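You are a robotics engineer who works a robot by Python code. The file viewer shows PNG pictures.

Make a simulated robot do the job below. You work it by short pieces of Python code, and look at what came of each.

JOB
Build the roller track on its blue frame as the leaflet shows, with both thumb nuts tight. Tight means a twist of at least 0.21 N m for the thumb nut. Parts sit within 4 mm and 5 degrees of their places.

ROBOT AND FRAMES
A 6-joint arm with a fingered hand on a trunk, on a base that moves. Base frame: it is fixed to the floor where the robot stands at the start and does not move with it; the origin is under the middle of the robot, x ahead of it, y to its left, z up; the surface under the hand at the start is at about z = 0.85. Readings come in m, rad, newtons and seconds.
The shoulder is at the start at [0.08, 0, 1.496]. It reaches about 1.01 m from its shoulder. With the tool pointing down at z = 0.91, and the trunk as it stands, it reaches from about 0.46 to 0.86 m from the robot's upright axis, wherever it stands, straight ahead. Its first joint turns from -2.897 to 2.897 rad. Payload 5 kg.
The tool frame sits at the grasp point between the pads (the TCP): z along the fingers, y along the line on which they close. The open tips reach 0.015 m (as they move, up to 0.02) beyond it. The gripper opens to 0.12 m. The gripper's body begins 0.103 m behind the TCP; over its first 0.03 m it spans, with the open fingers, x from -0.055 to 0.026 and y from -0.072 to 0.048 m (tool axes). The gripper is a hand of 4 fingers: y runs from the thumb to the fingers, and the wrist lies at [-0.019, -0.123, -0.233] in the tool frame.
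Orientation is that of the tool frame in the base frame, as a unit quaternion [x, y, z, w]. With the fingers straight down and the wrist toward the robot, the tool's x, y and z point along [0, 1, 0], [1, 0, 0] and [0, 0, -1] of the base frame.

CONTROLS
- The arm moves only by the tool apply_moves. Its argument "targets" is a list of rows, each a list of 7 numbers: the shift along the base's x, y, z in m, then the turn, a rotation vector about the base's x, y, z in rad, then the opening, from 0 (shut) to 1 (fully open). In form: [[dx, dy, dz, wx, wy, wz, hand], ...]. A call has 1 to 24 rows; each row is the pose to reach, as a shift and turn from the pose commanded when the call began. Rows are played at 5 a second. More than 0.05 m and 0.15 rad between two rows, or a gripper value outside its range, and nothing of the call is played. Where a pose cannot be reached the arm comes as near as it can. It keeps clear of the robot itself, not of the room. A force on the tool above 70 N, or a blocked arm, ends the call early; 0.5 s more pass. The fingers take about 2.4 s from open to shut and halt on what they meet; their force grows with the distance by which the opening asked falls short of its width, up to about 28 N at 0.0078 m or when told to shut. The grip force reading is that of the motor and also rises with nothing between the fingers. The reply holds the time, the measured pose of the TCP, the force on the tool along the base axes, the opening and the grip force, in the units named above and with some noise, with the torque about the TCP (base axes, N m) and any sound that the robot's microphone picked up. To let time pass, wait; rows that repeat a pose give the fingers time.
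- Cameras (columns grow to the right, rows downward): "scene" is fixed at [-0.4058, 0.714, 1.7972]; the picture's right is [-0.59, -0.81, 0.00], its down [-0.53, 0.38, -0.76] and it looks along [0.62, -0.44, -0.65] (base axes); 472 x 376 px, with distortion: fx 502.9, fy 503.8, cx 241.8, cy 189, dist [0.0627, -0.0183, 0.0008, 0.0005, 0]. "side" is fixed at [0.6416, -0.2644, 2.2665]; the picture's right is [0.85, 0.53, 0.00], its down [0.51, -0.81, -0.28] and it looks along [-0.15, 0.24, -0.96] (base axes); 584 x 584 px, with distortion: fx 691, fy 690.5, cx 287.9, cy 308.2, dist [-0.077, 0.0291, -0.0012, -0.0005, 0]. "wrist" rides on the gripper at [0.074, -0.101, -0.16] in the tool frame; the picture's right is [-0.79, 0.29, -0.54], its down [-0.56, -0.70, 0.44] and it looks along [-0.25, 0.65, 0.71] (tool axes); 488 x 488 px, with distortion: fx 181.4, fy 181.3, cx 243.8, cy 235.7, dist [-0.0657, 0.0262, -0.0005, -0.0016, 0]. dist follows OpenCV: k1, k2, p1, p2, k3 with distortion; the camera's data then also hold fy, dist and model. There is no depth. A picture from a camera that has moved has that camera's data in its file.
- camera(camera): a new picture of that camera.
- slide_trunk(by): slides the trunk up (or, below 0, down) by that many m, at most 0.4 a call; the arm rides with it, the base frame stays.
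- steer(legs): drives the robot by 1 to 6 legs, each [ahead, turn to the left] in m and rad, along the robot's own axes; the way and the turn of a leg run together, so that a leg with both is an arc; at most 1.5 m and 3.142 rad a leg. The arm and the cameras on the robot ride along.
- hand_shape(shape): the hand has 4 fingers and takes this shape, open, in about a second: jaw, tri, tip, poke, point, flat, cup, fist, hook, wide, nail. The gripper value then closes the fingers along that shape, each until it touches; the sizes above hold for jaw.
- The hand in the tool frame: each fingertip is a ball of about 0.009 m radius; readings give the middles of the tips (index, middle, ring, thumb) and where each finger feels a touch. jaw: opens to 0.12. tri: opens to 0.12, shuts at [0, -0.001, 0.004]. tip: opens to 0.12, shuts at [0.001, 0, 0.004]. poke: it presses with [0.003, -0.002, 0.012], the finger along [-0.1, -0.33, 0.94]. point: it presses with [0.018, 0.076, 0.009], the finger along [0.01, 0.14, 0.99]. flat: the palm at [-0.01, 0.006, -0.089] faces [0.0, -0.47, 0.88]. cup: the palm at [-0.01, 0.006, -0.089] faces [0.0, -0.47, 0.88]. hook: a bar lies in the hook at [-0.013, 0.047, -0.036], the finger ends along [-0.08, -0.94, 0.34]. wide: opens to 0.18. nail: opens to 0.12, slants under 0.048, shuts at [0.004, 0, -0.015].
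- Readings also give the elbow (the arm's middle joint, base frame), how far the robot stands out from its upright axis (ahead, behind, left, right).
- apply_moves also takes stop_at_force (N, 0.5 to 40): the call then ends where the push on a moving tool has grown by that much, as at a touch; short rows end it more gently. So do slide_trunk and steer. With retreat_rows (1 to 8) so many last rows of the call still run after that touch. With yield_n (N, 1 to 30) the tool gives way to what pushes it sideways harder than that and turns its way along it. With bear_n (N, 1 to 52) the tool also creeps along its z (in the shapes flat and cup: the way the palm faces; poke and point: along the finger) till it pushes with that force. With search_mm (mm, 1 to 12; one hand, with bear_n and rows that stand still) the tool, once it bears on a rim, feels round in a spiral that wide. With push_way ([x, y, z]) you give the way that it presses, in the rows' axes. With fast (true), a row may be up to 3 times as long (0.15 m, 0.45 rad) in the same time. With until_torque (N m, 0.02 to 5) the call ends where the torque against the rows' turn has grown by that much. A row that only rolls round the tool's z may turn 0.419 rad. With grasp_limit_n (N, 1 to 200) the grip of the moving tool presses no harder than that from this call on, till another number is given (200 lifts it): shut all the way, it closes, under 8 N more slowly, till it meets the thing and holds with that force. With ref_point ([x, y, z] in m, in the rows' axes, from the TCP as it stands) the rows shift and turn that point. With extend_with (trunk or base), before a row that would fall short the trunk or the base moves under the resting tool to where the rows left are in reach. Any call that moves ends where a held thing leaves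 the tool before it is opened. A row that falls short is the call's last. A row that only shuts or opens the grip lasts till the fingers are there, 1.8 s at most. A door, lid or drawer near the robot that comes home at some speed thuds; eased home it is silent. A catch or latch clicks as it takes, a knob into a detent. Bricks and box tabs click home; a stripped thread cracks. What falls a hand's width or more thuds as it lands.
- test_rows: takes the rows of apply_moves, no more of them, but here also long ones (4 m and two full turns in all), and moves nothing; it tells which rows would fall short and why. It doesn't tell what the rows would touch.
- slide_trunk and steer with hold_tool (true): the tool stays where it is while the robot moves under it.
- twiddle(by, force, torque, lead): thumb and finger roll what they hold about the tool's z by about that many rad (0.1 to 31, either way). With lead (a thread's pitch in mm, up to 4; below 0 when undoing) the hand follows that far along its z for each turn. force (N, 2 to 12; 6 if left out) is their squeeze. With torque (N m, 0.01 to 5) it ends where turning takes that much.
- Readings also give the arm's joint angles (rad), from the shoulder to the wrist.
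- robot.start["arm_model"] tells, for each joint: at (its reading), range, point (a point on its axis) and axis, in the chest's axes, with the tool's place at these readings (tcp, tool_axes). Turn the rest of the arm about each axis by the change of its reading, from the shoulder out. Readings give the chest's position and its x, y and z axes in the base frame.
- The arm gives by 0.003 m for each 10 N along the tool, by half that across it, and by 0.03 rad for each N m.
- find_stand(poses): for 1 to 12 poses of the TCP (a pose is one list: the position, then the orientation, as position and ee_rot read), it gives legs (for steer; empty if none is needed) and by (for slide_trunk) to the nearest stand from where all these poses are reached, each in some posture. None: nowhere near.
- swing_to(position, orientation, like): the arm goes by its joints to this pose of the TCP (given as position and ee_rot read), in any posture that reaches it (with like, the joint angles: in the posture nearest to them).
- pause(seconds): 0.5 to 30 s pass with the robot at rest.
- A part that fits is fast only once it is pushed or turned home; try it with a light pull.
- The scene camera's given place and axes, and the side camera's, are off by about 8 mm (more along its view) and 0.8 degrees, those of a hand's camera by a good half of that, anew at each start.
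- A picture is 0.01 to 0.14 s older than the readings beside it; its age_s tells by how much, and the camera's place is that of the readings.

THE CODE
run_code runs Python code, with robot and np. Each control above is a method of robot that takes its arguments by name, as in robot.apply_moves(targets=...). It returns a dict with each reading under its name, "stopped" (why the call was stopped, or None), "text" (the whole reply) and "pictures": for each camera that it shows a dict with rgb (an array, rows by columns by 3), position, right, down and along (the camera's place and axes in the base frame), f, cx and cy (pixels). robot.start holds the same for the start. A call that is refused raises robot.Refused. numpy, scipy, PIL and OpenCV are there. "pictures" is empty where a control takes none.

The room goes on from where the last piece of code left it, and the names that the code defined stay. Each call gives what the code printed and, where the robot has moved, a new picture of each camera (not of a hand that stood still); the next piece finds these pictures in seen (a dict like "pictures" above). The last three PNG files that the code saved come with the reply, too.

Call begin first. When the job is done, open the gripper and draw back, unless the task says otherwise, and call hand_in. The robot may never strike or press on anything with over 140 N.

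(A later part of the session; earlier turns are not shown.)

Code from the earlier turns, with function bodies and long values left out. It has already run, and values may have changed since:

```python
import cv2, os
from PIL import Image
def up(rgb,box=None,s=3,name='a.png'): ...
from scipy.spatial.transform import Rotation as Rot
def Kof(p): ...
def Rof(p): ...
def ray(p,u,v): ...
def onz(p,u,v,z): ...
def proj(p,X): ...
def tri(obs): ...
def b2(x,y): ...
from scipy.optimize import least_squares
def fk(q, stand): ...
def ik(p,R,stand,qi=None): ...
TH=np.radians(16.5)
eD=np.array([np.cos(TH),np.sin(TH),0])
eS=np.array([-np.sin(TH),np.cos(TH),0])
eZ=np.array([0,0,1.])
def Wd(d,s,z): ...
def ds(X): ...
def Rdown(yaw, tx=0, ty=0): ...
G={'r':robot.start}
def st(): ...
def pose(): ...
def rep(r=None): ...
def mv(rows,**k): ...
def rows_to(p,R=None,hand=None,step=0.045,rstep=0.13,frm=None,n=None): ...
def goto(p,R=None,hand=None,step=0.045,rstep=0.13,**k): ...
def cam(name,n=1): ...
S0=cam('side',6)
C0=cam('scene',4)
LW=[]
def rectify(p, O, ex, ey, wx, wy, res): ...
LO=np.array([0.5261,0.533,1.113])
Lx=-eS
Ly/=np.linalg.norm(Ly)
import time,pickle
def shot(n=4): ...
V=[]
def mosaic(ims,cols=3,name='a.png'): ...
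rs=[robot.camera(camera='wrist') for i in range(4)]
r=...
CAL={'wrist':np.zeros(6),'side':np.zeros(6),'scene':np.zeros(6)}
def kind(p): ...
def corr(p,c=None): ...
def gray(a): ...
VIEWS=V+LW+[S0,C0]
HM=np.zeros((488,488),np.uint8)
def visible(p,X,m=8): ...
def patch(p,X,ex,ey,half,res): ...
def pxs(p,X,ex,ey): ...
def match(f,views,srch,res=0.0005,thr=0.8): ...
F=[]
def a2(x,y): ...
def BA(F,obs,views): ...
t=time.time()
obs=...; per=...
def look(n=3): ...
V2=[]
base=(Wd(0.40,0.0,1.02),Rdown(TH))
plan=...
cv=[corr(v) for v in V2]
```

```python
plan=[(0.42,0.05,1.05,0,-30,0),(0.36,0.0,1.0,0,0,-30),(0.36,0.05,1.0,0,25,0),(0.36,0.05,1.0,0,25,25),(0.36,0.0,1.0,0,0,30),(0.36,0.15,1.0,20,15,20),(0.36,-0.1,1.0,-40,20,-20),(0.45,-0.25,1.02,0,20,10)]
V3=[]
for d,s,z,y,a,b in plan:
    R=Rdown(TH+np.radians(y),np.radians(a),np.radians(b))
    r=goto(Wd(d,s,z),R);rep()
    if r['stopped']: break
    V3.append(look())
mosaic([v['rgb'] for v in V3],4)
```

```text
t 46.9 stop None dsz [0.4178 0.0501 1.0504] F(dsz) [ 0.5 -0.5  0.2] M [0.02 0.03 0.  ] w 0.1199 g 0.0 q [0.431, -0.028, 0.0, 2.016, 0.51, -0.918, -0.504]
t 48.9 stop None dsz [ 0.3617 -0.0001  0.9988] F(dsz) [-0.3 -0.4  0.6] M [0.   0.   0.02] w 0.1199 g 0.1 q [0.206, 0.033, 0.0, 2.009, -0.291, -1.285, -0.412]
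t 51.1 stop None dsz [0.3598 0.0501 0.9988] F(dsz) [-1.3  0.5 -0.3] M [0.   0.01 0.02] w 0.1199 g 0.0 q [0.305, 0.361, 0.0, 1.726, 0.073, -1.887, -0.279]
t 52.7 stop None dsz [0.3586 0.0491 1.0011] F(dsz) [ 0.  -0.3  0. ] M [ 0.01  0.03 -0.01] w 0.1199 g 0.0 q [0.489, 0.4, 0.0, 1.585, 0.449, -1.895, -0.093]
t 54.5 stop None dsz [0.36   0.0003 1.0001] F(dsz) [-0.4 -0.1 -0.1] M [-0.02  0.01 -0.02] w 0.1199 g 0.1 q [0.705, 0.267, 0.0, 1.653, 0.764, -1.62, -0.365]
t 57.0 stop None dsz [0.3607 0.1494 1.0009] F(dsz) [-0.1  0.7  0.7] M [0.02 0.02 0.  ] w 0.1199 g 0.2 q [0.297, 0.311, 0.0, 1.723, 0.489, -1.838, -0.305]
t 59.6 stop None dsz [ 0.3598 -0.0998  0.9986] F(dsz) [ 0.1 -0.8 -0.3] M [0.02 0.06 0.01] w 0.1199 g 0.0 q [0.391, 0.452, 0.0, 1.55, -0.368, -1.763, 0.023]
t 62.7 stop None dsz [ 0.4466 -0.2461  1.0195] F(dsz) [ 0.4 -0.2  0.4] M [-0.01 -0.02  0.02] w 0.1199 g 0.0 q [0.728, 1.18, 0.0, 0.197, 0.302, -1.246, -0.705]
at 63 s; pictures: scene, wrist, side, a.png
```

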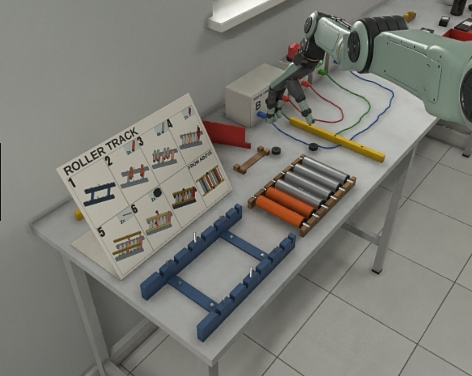

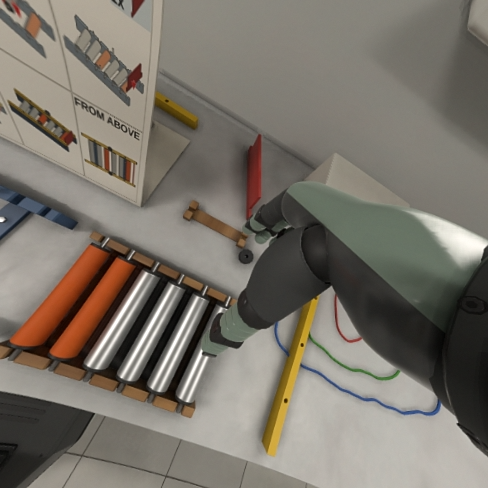

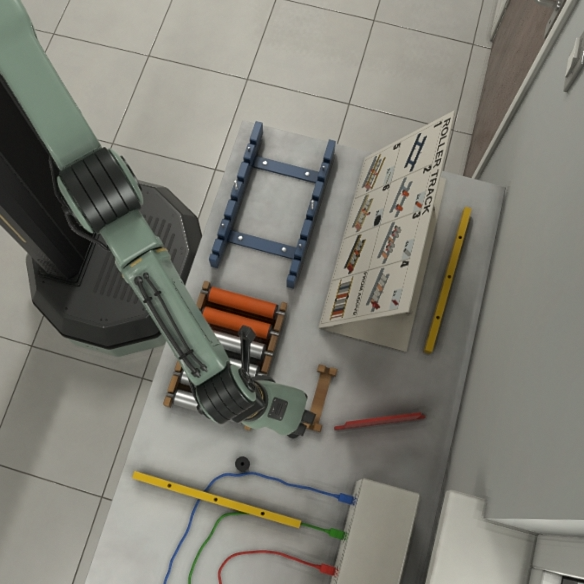

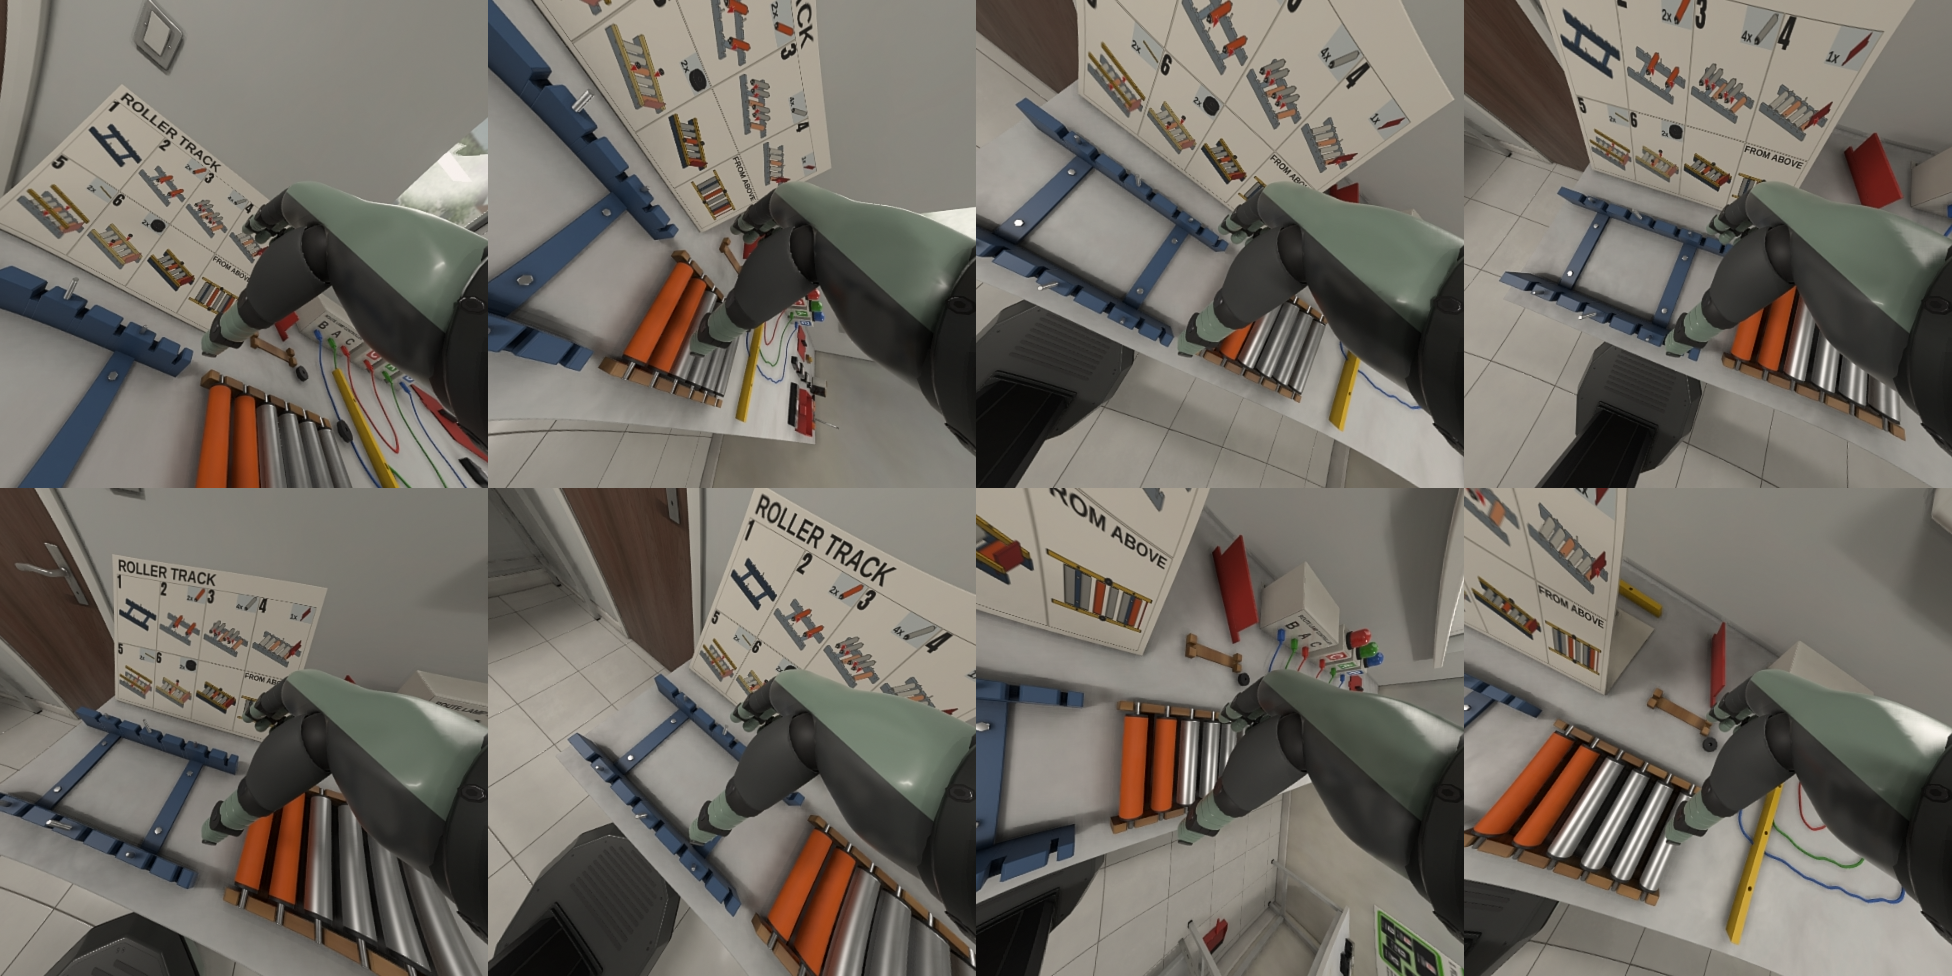

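```python
VIEWS=V+LW+V2+V3+[S0,C0]
CAL={'wrist':np.zeros(6),'side':np.zeros(6),'scene':np.zeros(6)}
DV=np.zeros((len(VIEWS),6))
def fproj(p,R,o,X):
    Xc=(X-o)@R;x=Xc[:,0]/Xc[:,2];y=Xc[:,1]/Xc[:,2];k1,k2,p1,p2,k3=p['dist'];r2=x*x+y*y;c=1+k1*r2+k2*r2*r2
    return np.stack([p['f']*(x*c+2*p1*x*y+p2*(r2+2*x*x))+p['cx'],p['fy']*(y*c+p1*(r2+2*y*y)+2*p2*x*y)+p['cy']],1)
def proj(p,X): return fproj(p,Rof(p).T,np.array(p['position']),np.atleast_2d(np.array(X,float)))
def CV(j): return corr(VIEWS[j],CAL[kind(VIEWS[j])]+DV[j])
F=[]
for a,b in [(0.03,0.015),(0.09,0.015),(0.15,0.015),(0.2,0.015),(0.05,0.1),(0.15,0.11),(0.25,0.11),(0.35,0.11),(0.11,0.045),(0.21,0.045),(0.31,0.045),(0.18,0.045),(0.28,0.045),(0.385,0.045),(0.05,0.245),(0.15,0.245),(0.25,0.235),(0.35,0.24),(0.35,0.175),(0.18,0.18),(0.105,0.18),(0.02,0.18),(0.02,0.045)]:
    F.append(dict(X=LO+Lx*a+Ly*b,ex=Lx,ey=Ly,half=0.018,n='L%.2f,%.2f'%(a,b)))
for n,X,h in [('b1',(0.290,0.2775,.858),.009),('b2',(0.383,0.277,.858),.009),('b3',(0.286,0.089,.858),.009),('b4',(0.379,0.0886,.858),.009),('n1',(0.511,-0.282,.865),.014),('n2',(0.431,-0.37,.865),.014),('h1',(0.301,-0.4504,.87),.008),('h2',(0.398,-0.4515,.87),.008),('h3',(0.494,-0.4535,.87),.008)]:
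    F.append(dict(X=Wd(*X),ex=eD,ey=-eS,half=h,n=n))
from scipy.sparse import lil_matrix
def BA(F,obs):
    idx=[i for i in range(len(F)) if len(obs[i])>=3];nv=len(VIEWS);nf=len(idx)
    x0=np.r_[CAL['wrist'],CAL['side'],CAL['scene'],DV.ravel(),np.concatenate([F[i]['X'] for i in idx])]
    byv={}
    for k,i in enumerate(idx):
        for j,uv in obs[i]: byv.setdefault(j,[]).append((k,uv))
    pre={j:(Rof(VIEWS[j]).T,np.array(VIEWS[j]['position']),[k for k,_ in l],np.array([uv for _,uv in l]),{'wrist':0,'side':6,'scene':12}[kind(VIEWS[j])]) for j,l in byv.items()}
    sig=np.r_[[.005]*3+[.008]*3+([.01]*3+[.015]*3)*2,np.concatenate([[.0008]*3+[.004]*3 if kind(v)=='wrist' else [1e-5]*6 for v in VIEWS])]
    npar=18+6*nv
    def rv(j,c,X):
        R,o,ks,uv,_=pre[j];return (fproj(VIEWS[j],R@Rot.from_rotvec(c[3:]).as_matrix(),o+R@c[:3],X)-uv).ravel()/0.2
    x=x0.copy()
    for it in range(12):
        H=np.zeros((len(x),len(x)));g=np.zeros(len(x));E=[]
        X=x[npar:].reshape(-1,3)
        for j in pre:
            ks,off=pre[j][2],pre[j][4];c=x[off:off+6]+x[18+6*j:24+6*j];r0=rv(j,c,X[ks]);J=np.zeros((len(r0),len(x)))
            for a in range(6):
                d=np.zeros(6);d[a]=1e-6;J[:,off+a]=J[:,18+6*j+a]=(rv(j,c+d,X[ks])-r0)/1e-6
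            for a in range(3):
                d=np.zeros(3);d[a]=1e-6;dd=(rv(j,c,X[ks]+d)-r0)/1e-6
                for m,k in enumerate(ks): J[2*m:2*m+2,npar+3*k+a]=dd[2*m:2*m+2]
            w=1/(1+(np.repeat(np.hypot(r0[::2],r0[1::2]),2)/(2 if it>3 else 10))**2)
            H+=J.T@(J*w[:,None]);g+=J.T@(w*r0);E.append(r0*0.2)
        H[range(npar),range(npar)]+=1/sig**2;g[:npar]+=x[:npar]/sig**2
        H+=np.eye(len(x))*1e2
        x-=np.linalg.solve(H,g)
    CAL['wrist'],CAL['side'],CAL['scene']=x[:6],x[6:12],x[12:18];DV[:]=x[18:npar].reshape(-1,6)
    for k,i in enumerate(idx): F[i]['X']=x[npar+3*k:npar+3+3*k]
    e=np.concatenate(E);print('n',len(e)//2,'med',np.median(abs(e)),'rms',e.std(),'sd cal',np.sqrt(np.diag(np.linalg.inv(H))[:6]))
t=time.time()
for it,sr in enumerate([0.015,0.008,0.004]):
    cv=[CV(j) for j in range(len(VIEWS))]
    obs=[match(f,cv,sr,thr=0.8 if f['n'][0]=='L' else 0.7) for f in F]
    BA(F,obs);print(CAL,time.time()-t)
print(DV.std(0))
for f,o in zip(F,obs): print(f['n'],ds(f['X']),len(o))
```

```text
n 320 med 0.0360141666000402 rms 1.3395644812865652 sd cal [0.0005 0.0005 0.0007 0.0016 0.0015 0.0016]
{'wrist': array([ 0.0066, -0.0004,  0.0026, -0.0037,  0.0003,  0.0017]), 'side': array([ 0.002 , -0.0003, -0.0052,  0.0026,  0.    ,  0.0002]), 'scene': array([ 0.0059,  0.0018, -0.0006,  0.0024, -0.0012, -0.0082])} 2.9944183826446533
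n 362 med 0.032147846772758726 rms 0.6199902869243532 sd cal [0.0005 0.0005 0.0007 0.0015 0.0014 0.0015]
{'wrist': array([ 0.0062, -0.0004,  0.0027, -0.0056, -0.0005,  0.0028]), 'side': array([ 0.0033,  0.0002, -0.0039,  0.0032, -0.0013,  0.001 ]), 'scene': array([ 0.0049,  0.0007,  0.0004,  0.001 , -0.0002, -0.0086])} 5.928205251693726
n 369 med 0.033271822493460945 rms 0.33669607246209654 sd cal [0.0005 0.0005 0.0007 0.0015 0.0014 0.0015]
{'wrist': array([ 0.0062, -0.0004,  0.0027, -0.005 ,  0.0001,  0.0021]), 'side': array([-0.0021, -0.0016, -0.0035,  0.0018,  0.003 ,  0.0013]), 'scene': array([ 0.0015,  0.0026,  0.0013,  0.0025,  0.0022, -0.0082])} 8.491373777389526
[0.0004 0.0004 0.0006 0.0015 0.0012 0.0021]
L0.03,0.01 [0.6454 0.3221 1.1016] 10
L0.09,0.01 [0.6443 0.2635 1.1   ] 11
L0.15,0.01 [0.6444 0.2109 1.1004] 13
L0.20,0.01 [0.6449 0.1549 1.1017] 16
L0.05,0.10 [0.6047 0.3082 1.0312] 15
L0.15,0.11 [0.5985 0.2042 1.0207] 20
L0.25,0.11 [0.5988 0.1051 1.0219] 20
L0.35,0.11 [0.6015 0.0116 1.0174] 1
L0.11,0.04 [0.6336 0.2516 1.0739] 1
L0.21,0.04 [0.6302 0.1452 1.0762] 17
L0.31,0.04 [0.6303 0.0459 1.0769] 18
L0.18,0.04 [0.6303 0.1747 1.0761] 17
L0.28,0.04 [0.6336 0.0816 1.0739] 1
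L0.39,0.04 [ 0.6281 -0.0269  1.0732] 15
L0.05,0.24 [0.5326 0.3028 0.9061] 19
L0.15,0.24 [0.5288 0.2064 0.8997] 19
L0.25,0.23 [0.5346 0.1087 0.9102] 21
L0.35,0.24 [0.5342 0.0041 0.9101] 16
L0.35,0.17 [0.5655 0.004  0.9644] 13
L0.18,0.18 [0.5669 0.1816 0.9565] 1
L0.10,0.18 [0.5631 0.2557 0.9593] 18
L0.02,0.18 [0.5631 0.338  0.9587] 16
L0.02,0.04 [0.6308 0.3318 1.076 ] 10
b1 [0.2926 0.2744 0.8491] 7
b2 [0.3946 0.2731 0.8521] 11
b3 [0.2915 0.0836 0.8545] 9
b4 [0.3708 0.0865 0.8554] 15
n1 [ 0.5108 -0.2825  0.8666] 5
n2 [ 0.431 -0.37   0.865] 1
h1 [ 0.3007 -0.4463  0.874 ] 11
h2 [ 0.3988 -0.4478  0.8738] 4
h3 [ 0.4947 -0.4498  0.8744] 3
at 63 s; pictures: none, as the robot has not moved
```

```python
from PIL import ImageDraw
def top(p,d0,d1,s0,s1,z,res=0.0004,grid=0.02,lab=True):
    # picture: right = -s, up = +d
    im=rectify(p,Wd(d1,s1,z),-eS,-eD,s1-s0,d1-d0,res)
    im=np.clip(255*(im/255.)**0.75,0,255).astype(np.uint8)
    I=Image.fromarray(im);D=ImageDraw.Draw(I,'RGBA')
    if grid:
        for s in np.arange(np.ceil(s0/grid)*grid,s1,grid):
            x=(s1-s)/res;D.line([(x,0),(x,I.height)],fill=(0,255,0,60));D.text((x+1,0),'%d'%round(s*1000),fill=(255,255,0,255))
        for d in np.arange(np.ceil(d0/grid)*grid,d1,grid):
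            y=(d1-d)/res;D.line([(0,y),(I.width,y)],fill=(0,255,0,60));D.text((0,y),'%d'%round(d*1000),fill=(255,255,0,255))
    return np.array(I)
cv=[CV(j) for j in range(len(VIEWS))]
print(len(V),len(LW),len(V2),len(V3))
ims=[top(cv[j],0.22,0.45,-0.02,0.38,0.89) for j in (0,7,8,11,23,29)]
mosaic(ims,2)
```

```text
13 4 4 8
at 63 s; pictures: a.png
```

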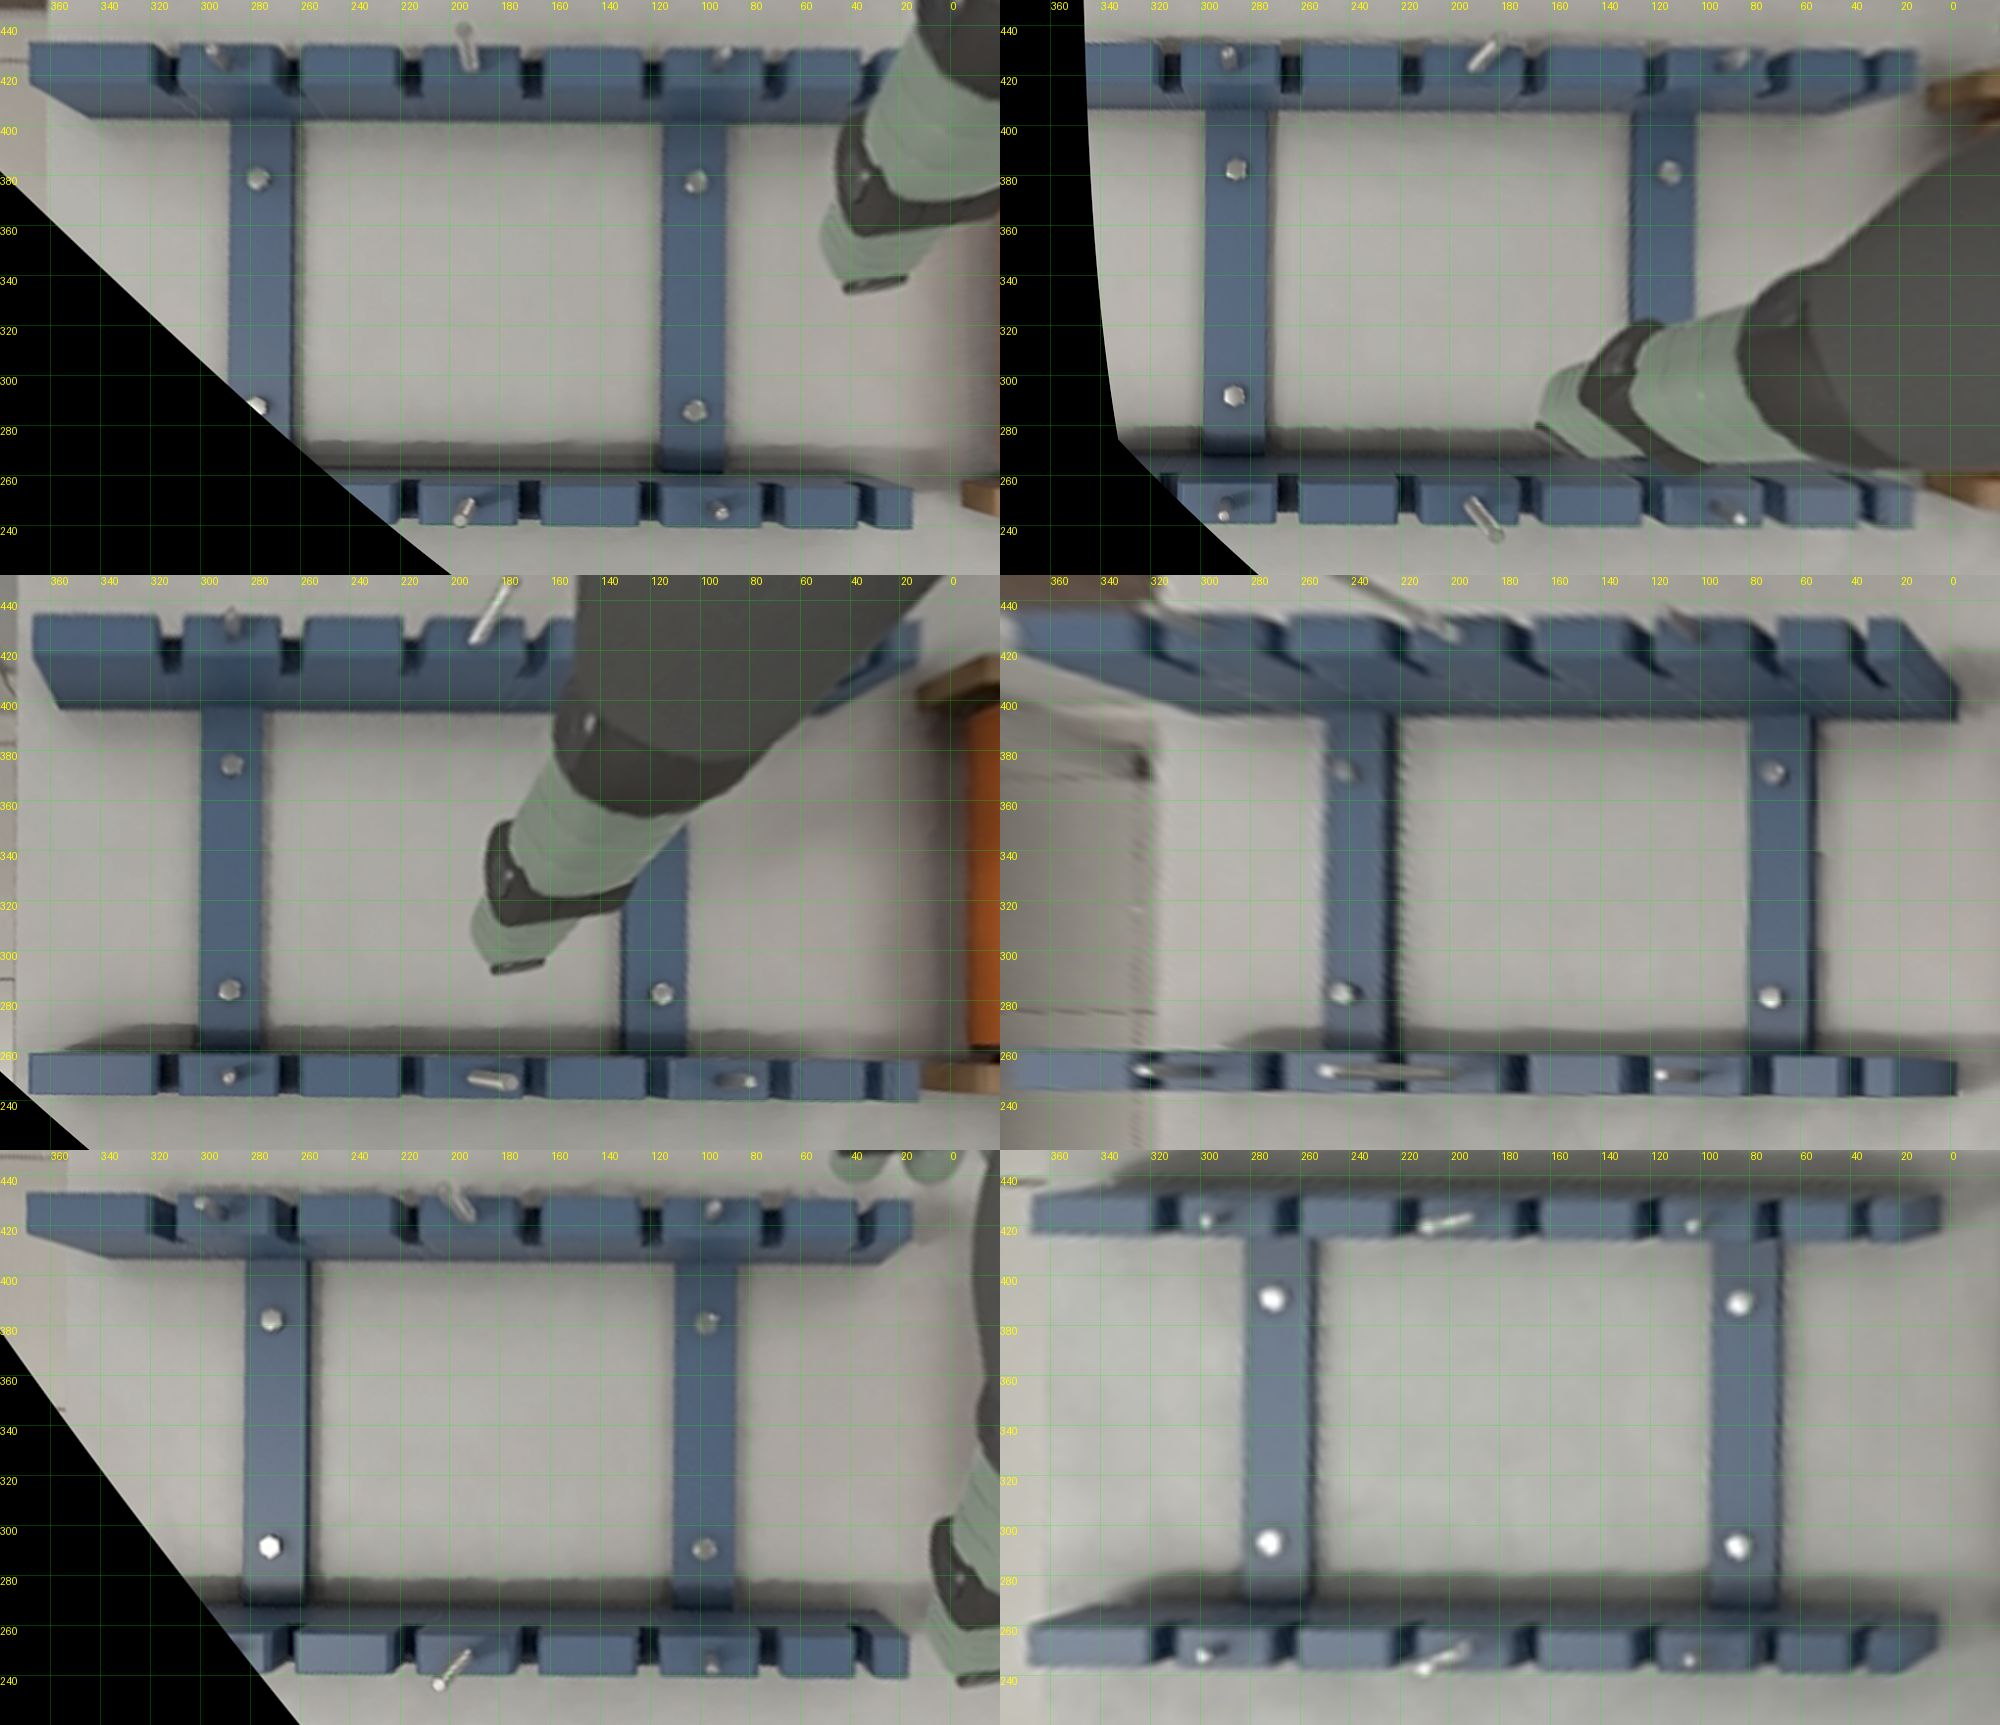

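```python
def valid_mask(p):
    q=dict(p);m=np.full(p['rgb'].shape,255,np.uint8)
    if kind(p)=='wrist': m[cv2.dilate(HM,np.ones((9,9),np.uint8))>0]=0
    q['rgb']=m;return q
def stack(views,d0,d1,s0,s1,z,res=0.0005):
    ims=[];ms=[]
    for p in views:
        ims.append(rectify(p,Wd(d1,s1,z),-eS,-eD,s1-s0,d1-d0,res).astype(np.float32))
        ms.append(rectify(valid_mask(p),Wd(d1,s1,z),-eS,-eD,s1-s0,d1-d0,res)[...,0]>250)
    return np.array(ims),np.array(ms)
def sweep(views,d0,d1,s0,s1,zs):
    out=[]
    for z in zs:
        I,M=stack(views,d0,d1,s0,s1,z)
        g=np.log(I.mean(-1)+10);gx=np.gradient(g,axis=2);gy=np.gradient(g,axis=1)
        M=np.array([cv2.erode(m.astype(np.uint8),np.ones((5,5))) for m in M])
        n=M.sum(0);a=((gx*M).sum(0)**2+(gy*M).sum(0)**2-((gx*M)**2).sum(0)-((gy*M)**2).sum(0))
        out.append(a.sum()/(n*(n-1)).sum())
    return np.array(out)
fv=[cv[j] for j in (0,7,8,9,10,11,12,13,16,17,21,23,24,25,26,29)]
zs=np.arange(0.886,0.904,0.001)
for d0,d1 in [(0.238,0.262),(0.412,0.436)]:
    o=sweep(fv,d0,d1,0.01,0.37,zs);print((o/o.max()).round(2),zs[o.argmax()])
def medtop(views,d0,d1,s0,s1,z,res=0.0003,grid=0.01):
    I,M=stack(views,d0,d1,s0,s1,z,res);I[~M]=np.nan
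    im=np.nan_to_num(np.nanmedian(I,0)).astype(np.uint8)
    return gridit(im,d0,d1,s0,s1,res,grid),im
def gridit(im,d0,d1,s0,s1,res,grid):
    im=np.clip(255*(im/255.)**0.7,0,255).astype(np.uint8)
    I=Image.fromarray(im);D=ImageDraw.Draw(I,'RGBA')
    for s in np.arange(np.ceil(s0/grid)*grid,s1,grid):
        x=(s1-s)/res;D.line([(x,0),(x,I.height)],fill=(0,255,0,50));D.text((x+1,0),'%d'%round(s*1000),fill=(255,255,0,255))
    for d in np.arange(np.ceil(d0/grid)*grid,d1,grid):
        y=(d1-d)/res;D.line([(0,y),(I.width,y)],fill=(0,255,0,50));D.text((0,y),'%d'%round(d*1000),fill=(255,255,0,255))
    return np.array(I)
ZR=zs[o.argmax()]
g,im=medtop(fv,0.23,0.445,0.0,0.38,ZR,0.0002);Image.fromarray(g).save('a.png')
```

```text
[0.49 0.54 0.61 0.68 0.75 0.82 0.89 0.96 1.   0.97 0.87 0.76 0.64 0.55 0.47 0.4  0.35 0.3  0.26] 0.894
[0.64 0.71 0.77 0.84 0.89 0.95 0.99 1.   0.97 0.91 0.81 0.71 0.61 0.51 0.43 0.36 0.31 0.26 0.23] 0.893
at 63 s; pictures: a.png
```

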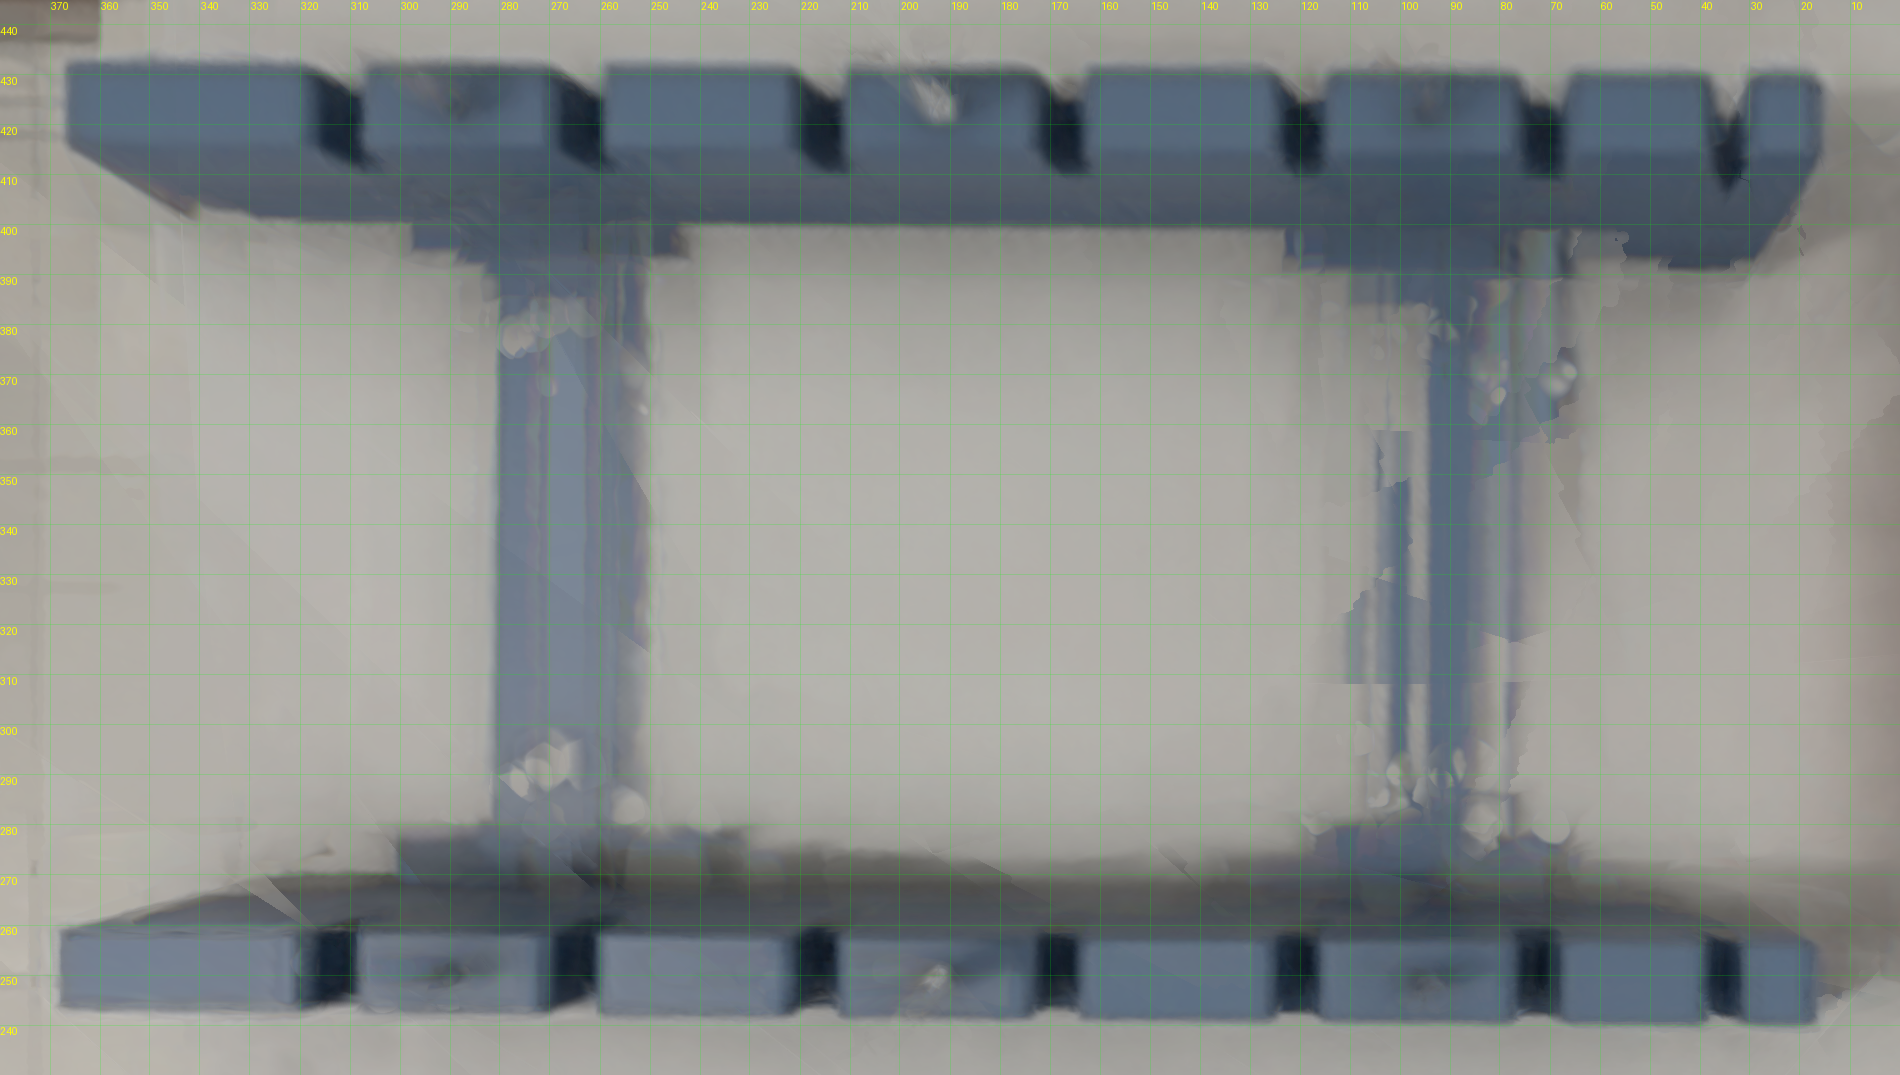

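```python
FY=-0.007
fD=Rot.from_euler('z',FY).apply(eD);fS=Rot.from_euler('z',FY).apply(eS);FC=Wd(0.3366,0.1923,0)
def Fr(v,u,z): return FC+v*fD+u*fS+z*eZ
PITCH=0.0482
SLOT=[None]+[(2.5-i)*PITCH for i in range(6)]+[-0.1574]
rv=[cv[j] for j in (1,2,3,4,10,11,12,13,14,15,17,22,25,27,28,29)]
zs=np.arange(0.865,0.895,0.001)
for d0,d1 in [(0.235,0.262),(0.412,0.436)]:
    o=sweep(rv,d0,d1,-0.31,-0.03,zs);print((o/o.max()).round(2),zs[o.argmax()])
z=zs[o.argmax()]
g,im=medtop(rv,0.225,0.445,-0.32,-0.02,z,0.0002);Image.fromarray(g).save('a.png')
mosaic([top(cv[j],0.22,0.45,-0.33,-0.01,z) for j in (1,11,28,29)],2,'b.png')
```

```text
[0.19 0.21 0.23 0.25 0.29 0.33 0.39 0.48 0.6  0.75 0.89 0.99 1.   0.94 0.83 0.71 0.62 0.56 0.52 0.48 0.45 0.43 0.39 0.34 0.29 0.24 0.2  0.15 0.11
 0.1  0.1 ] 0.877
[0.15 0.16 0.17 0.19 0.23 0.3  0.43 0.59 0.77 0.92 1.   0.97 0.84 0.67 0.5  0.37 0.28 0.23 0.21 0.2  0.19 0.17 0.15 0.14 0.13 0.12 0.12 0.11 0.11
 0.11 0.1 ] 0.875
at 63 s; pictures: a.png, b.png
```

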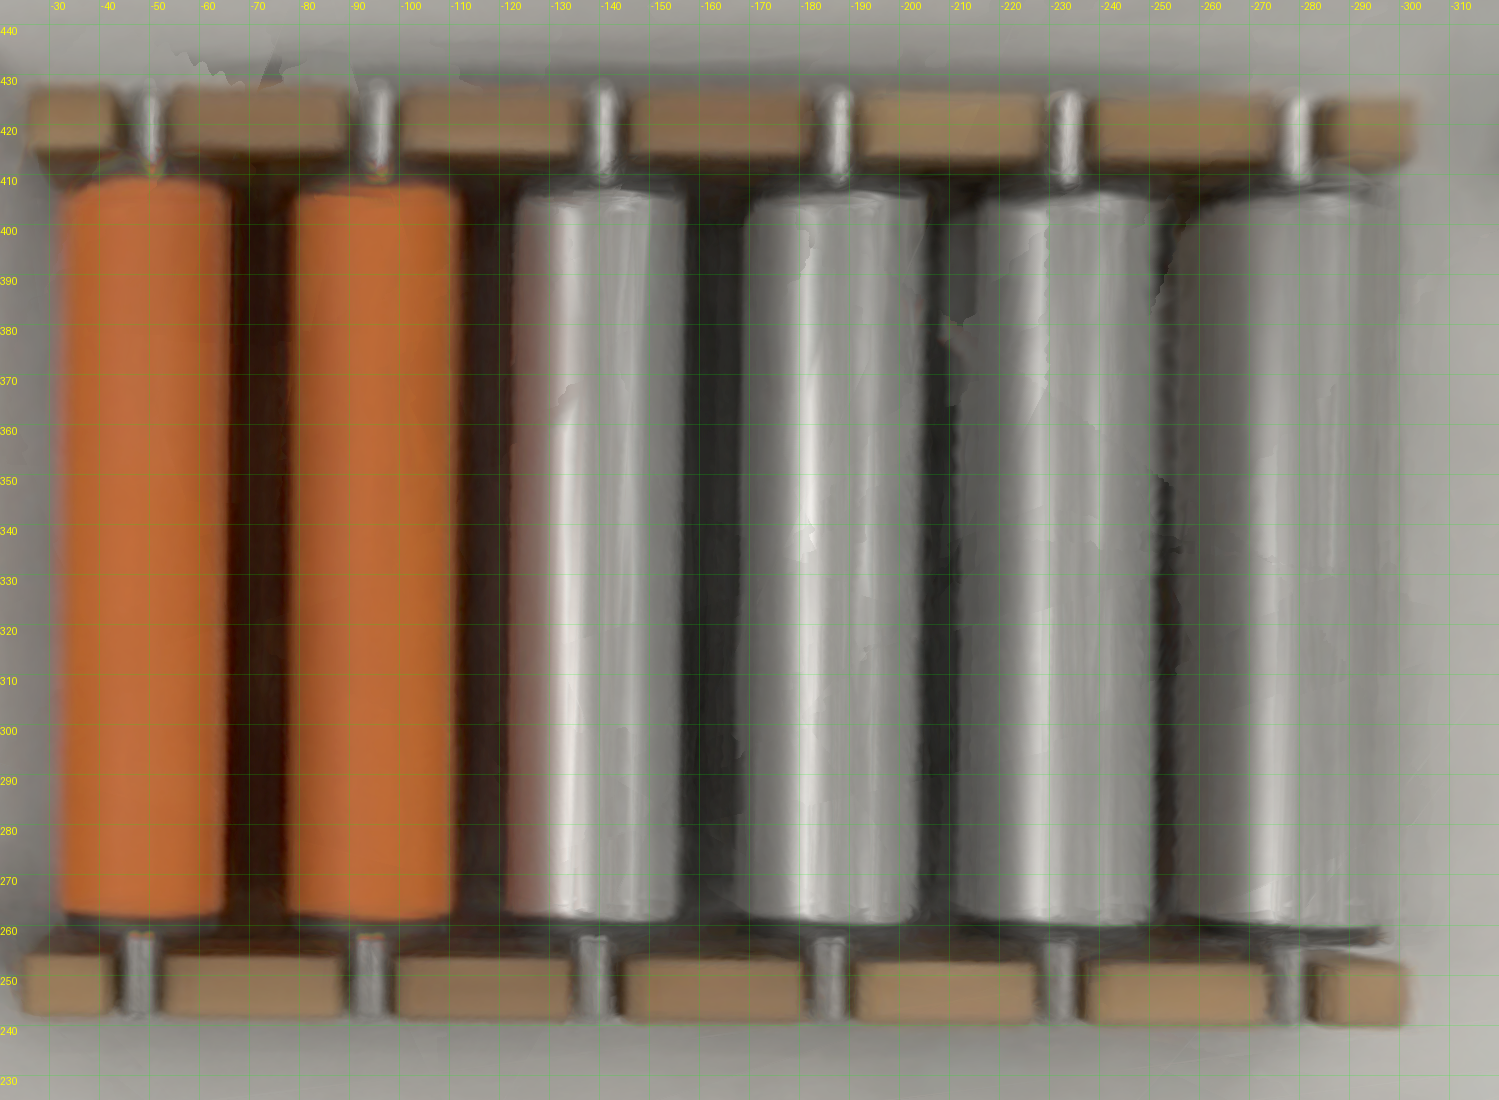

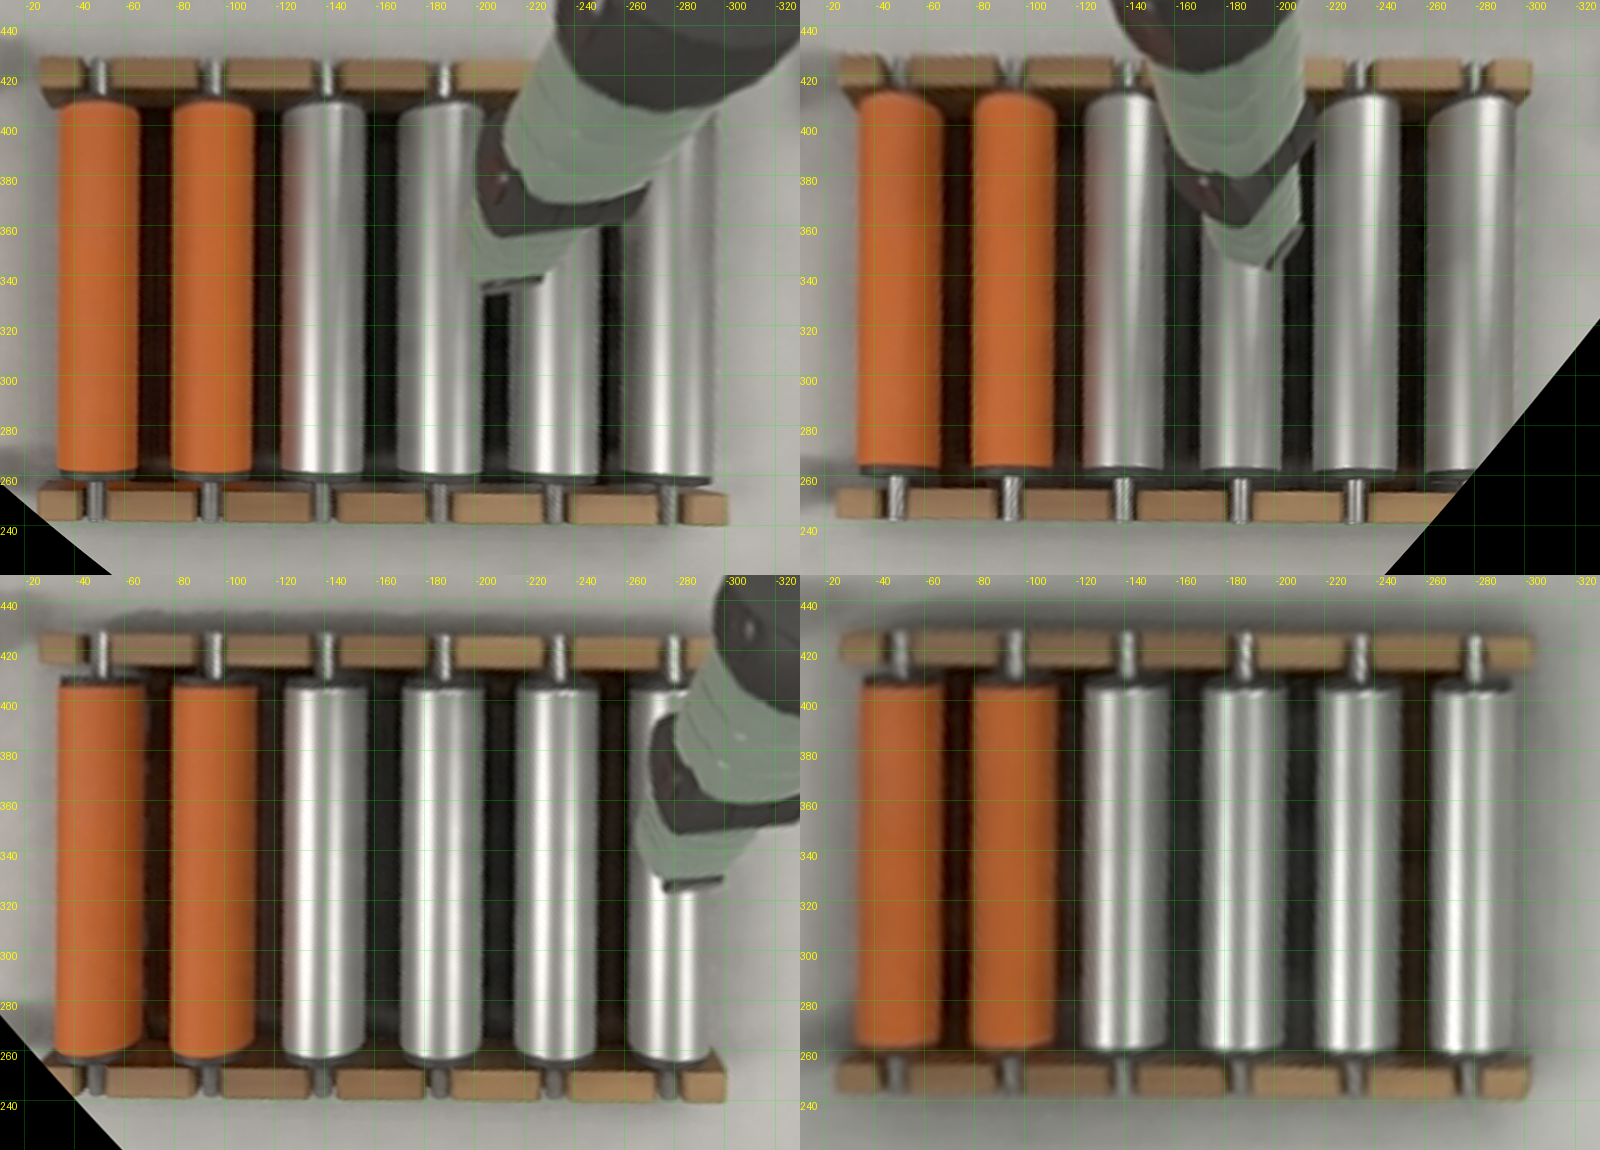

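```python
RY=-0.009
rD=Rot.from_euler('z',RY).apply(eD);rS=Rot.from_euler('z',RY).apply(eS)
RK=[Wd(0.3347,-0.0487,0.875)-rS*0.0459*i for i in range(6)]
def Rroll(yaw,tilt): return Rdown(TH+yaw-np.pi/2,np.radians(-tilt))
qq=G['r']['joint angles']
for n,X,t in [('r%d'%i,RK[i],22) for i in (0,5)]+[('s%d'%i,Fr(0,SLOT[i],z),t) for i,t in [(1,20),(3,20),(4,0),(6,20)] for z in (0.885,0.96)]:
    R=Rroll(0,t);q,e,m=ik(X,R,st());pts=fk(q,st())[1];print(n,round(e,4),round(m,2),q,'elbow',ds(pts[3]),'wrist',ds(pts[5]))
goto(Wd(0.36,-0.15,1.02),Rdown(TH-0.6));rep()
R=Rroll(RY,22)
goto(RK[0]+[0,0,0.10],R,hand=0.3);rep()
goto(RK[0]-R[:,2]*0.04,R,hand=0.3);r=robot.pause(seconds=0.5);G['r']=r;print(r['text'])
```

```text
r0 0.0 0.51 [ 0.0534  0.1661  0.      1.3473 -1.0321 -1.4956  1.5924] elbow [-0.0213  0.1706  1.1031] wrist [0.3153 0.1526 1.0451]
r5 0.0 0.95 [ 0.5221  0.3498  0.      1.0861 -1.0234 -1.0555  1.4099] elbow [0.0259 0.0885 1.129 ] wrist [ 0.3132 -0.0769  1.0451]
s1 0.0 0.02 [-0.6409  0.4923  0.      0.9079 -0.8243 -1.9843  2.1012] elbow [0.0549 0.3117 1.1578] wrist [0.3181 0.508  1.062 ]
s1 0.0434 0.0 [-0.6216  0.4466  0.      1.1339 -0.9211 -2.0071  1.9181] elbow [0.0446 0.299  1.1478] wrist [0.3212 0.497  1.1124]
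s3 0.0 0.08 [-0.4874  0.3242  0.      1.1757 -0.9142 -1.9319  1.9129] elbow [0.0203 0.2542 1.1246] wrist [0.3174 0.4116 1.062 ]
s3 0.0171 0.0 [-0.4773  0.292   0.      1.42   -0.9969 -2.0071  1.7135] elbow [0.0103 0.2471 1.1195] wrist [0.314  0.4041 1.1291]
s4 0.0 0.17 [-0.2534  0.1941  0.      1.5247 -0.6492 -1.8412  1.6845] elbow [-0.0139  0.2055  1.1062] wrist [0.317  0.2911 1.1181]
s4 0.0002 0.0 [-0.2534  0.22    0.      1.7111 -0.6983 -2.007   1.5434] elbow [-0.0041  0.208   1.1094] wrist [0.3169 0.291  1.193 ]
s6 0.0 0.27 [-0.2022  0.185   0.      1.3724 -0.9836 -1.7327  1.6932] elbow [-0.016   0.1989  1.1052] wrist [0.3163 0.267  1.062 ]
s6 0.0 0.16 [-0.2022  0.1819  0.      1.5963 -1.0257 -1.8515  1.5023] elbow [-0.0172  0.1987  1.1048] wrist [0.3163 0.267  1.137 ]
t 66.3 stop None dsz [ 0.3598 -0.1509  1.0196] F(dsz) [-0.4  0.3 -0.8] M [-0.   -0.01 -0.02] w 0.1199 g 0.0 q [0.635, 0.284, 0.0, 1.815, 0.028, -1.457, -0.031]
t 69.1 stop None dsz [ 0.3366 -0.0485  0.9776] F(dsz) [ 0.3  0.4 -0.2] M [ 0.01 -0.   -0.02] w 0.0359 g 0.0 q [0.051, 0.171, 0.0, 1.644, -1.04, -1.665, 1.339]
clock: 70.5
position: [0.3304, 0.0617, 0.9102]
ee_rot: [0.972, 0.138, 0.029, 0.188]
contact_force: [-0.2, 0.1, 0.3]
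mean force: [-0.67, 0.23, 0.17]
moment: [-0.05, -0.01, 0.02]
width: 0.0359
grip_force: 0.0
shape: jaw
fingertips: [[0.0085, 0.0263, 0.0049], [-0.0148, 0.0276, 0.0049], [-0.036, 0.0279, 0.0004], [0.0007, -0.0273, 0.0043]]
joint angles: [0.021, 0.152, 0.0, 1.478, -1.028, -1.587, 1.515]
elbow: [-0.0756, 0.1602, 1.0995]
trunk travel left (down, up): [-0.775, 0.065]
robot x, y, heading: [-0.249, 0.1102, 0.288]
stands out: [0.632, 0.296, 0.338, 0.338]
chest position: [-0.2495, 0.1106, 1.4957]
chest axes: [[0.9586, 0.2848, -0.0001], [-0.2848, 0.9586, 0.0], [0.0001, 0.0, 1.0]]
at 70 s; pictures: scene, wrist, side
```

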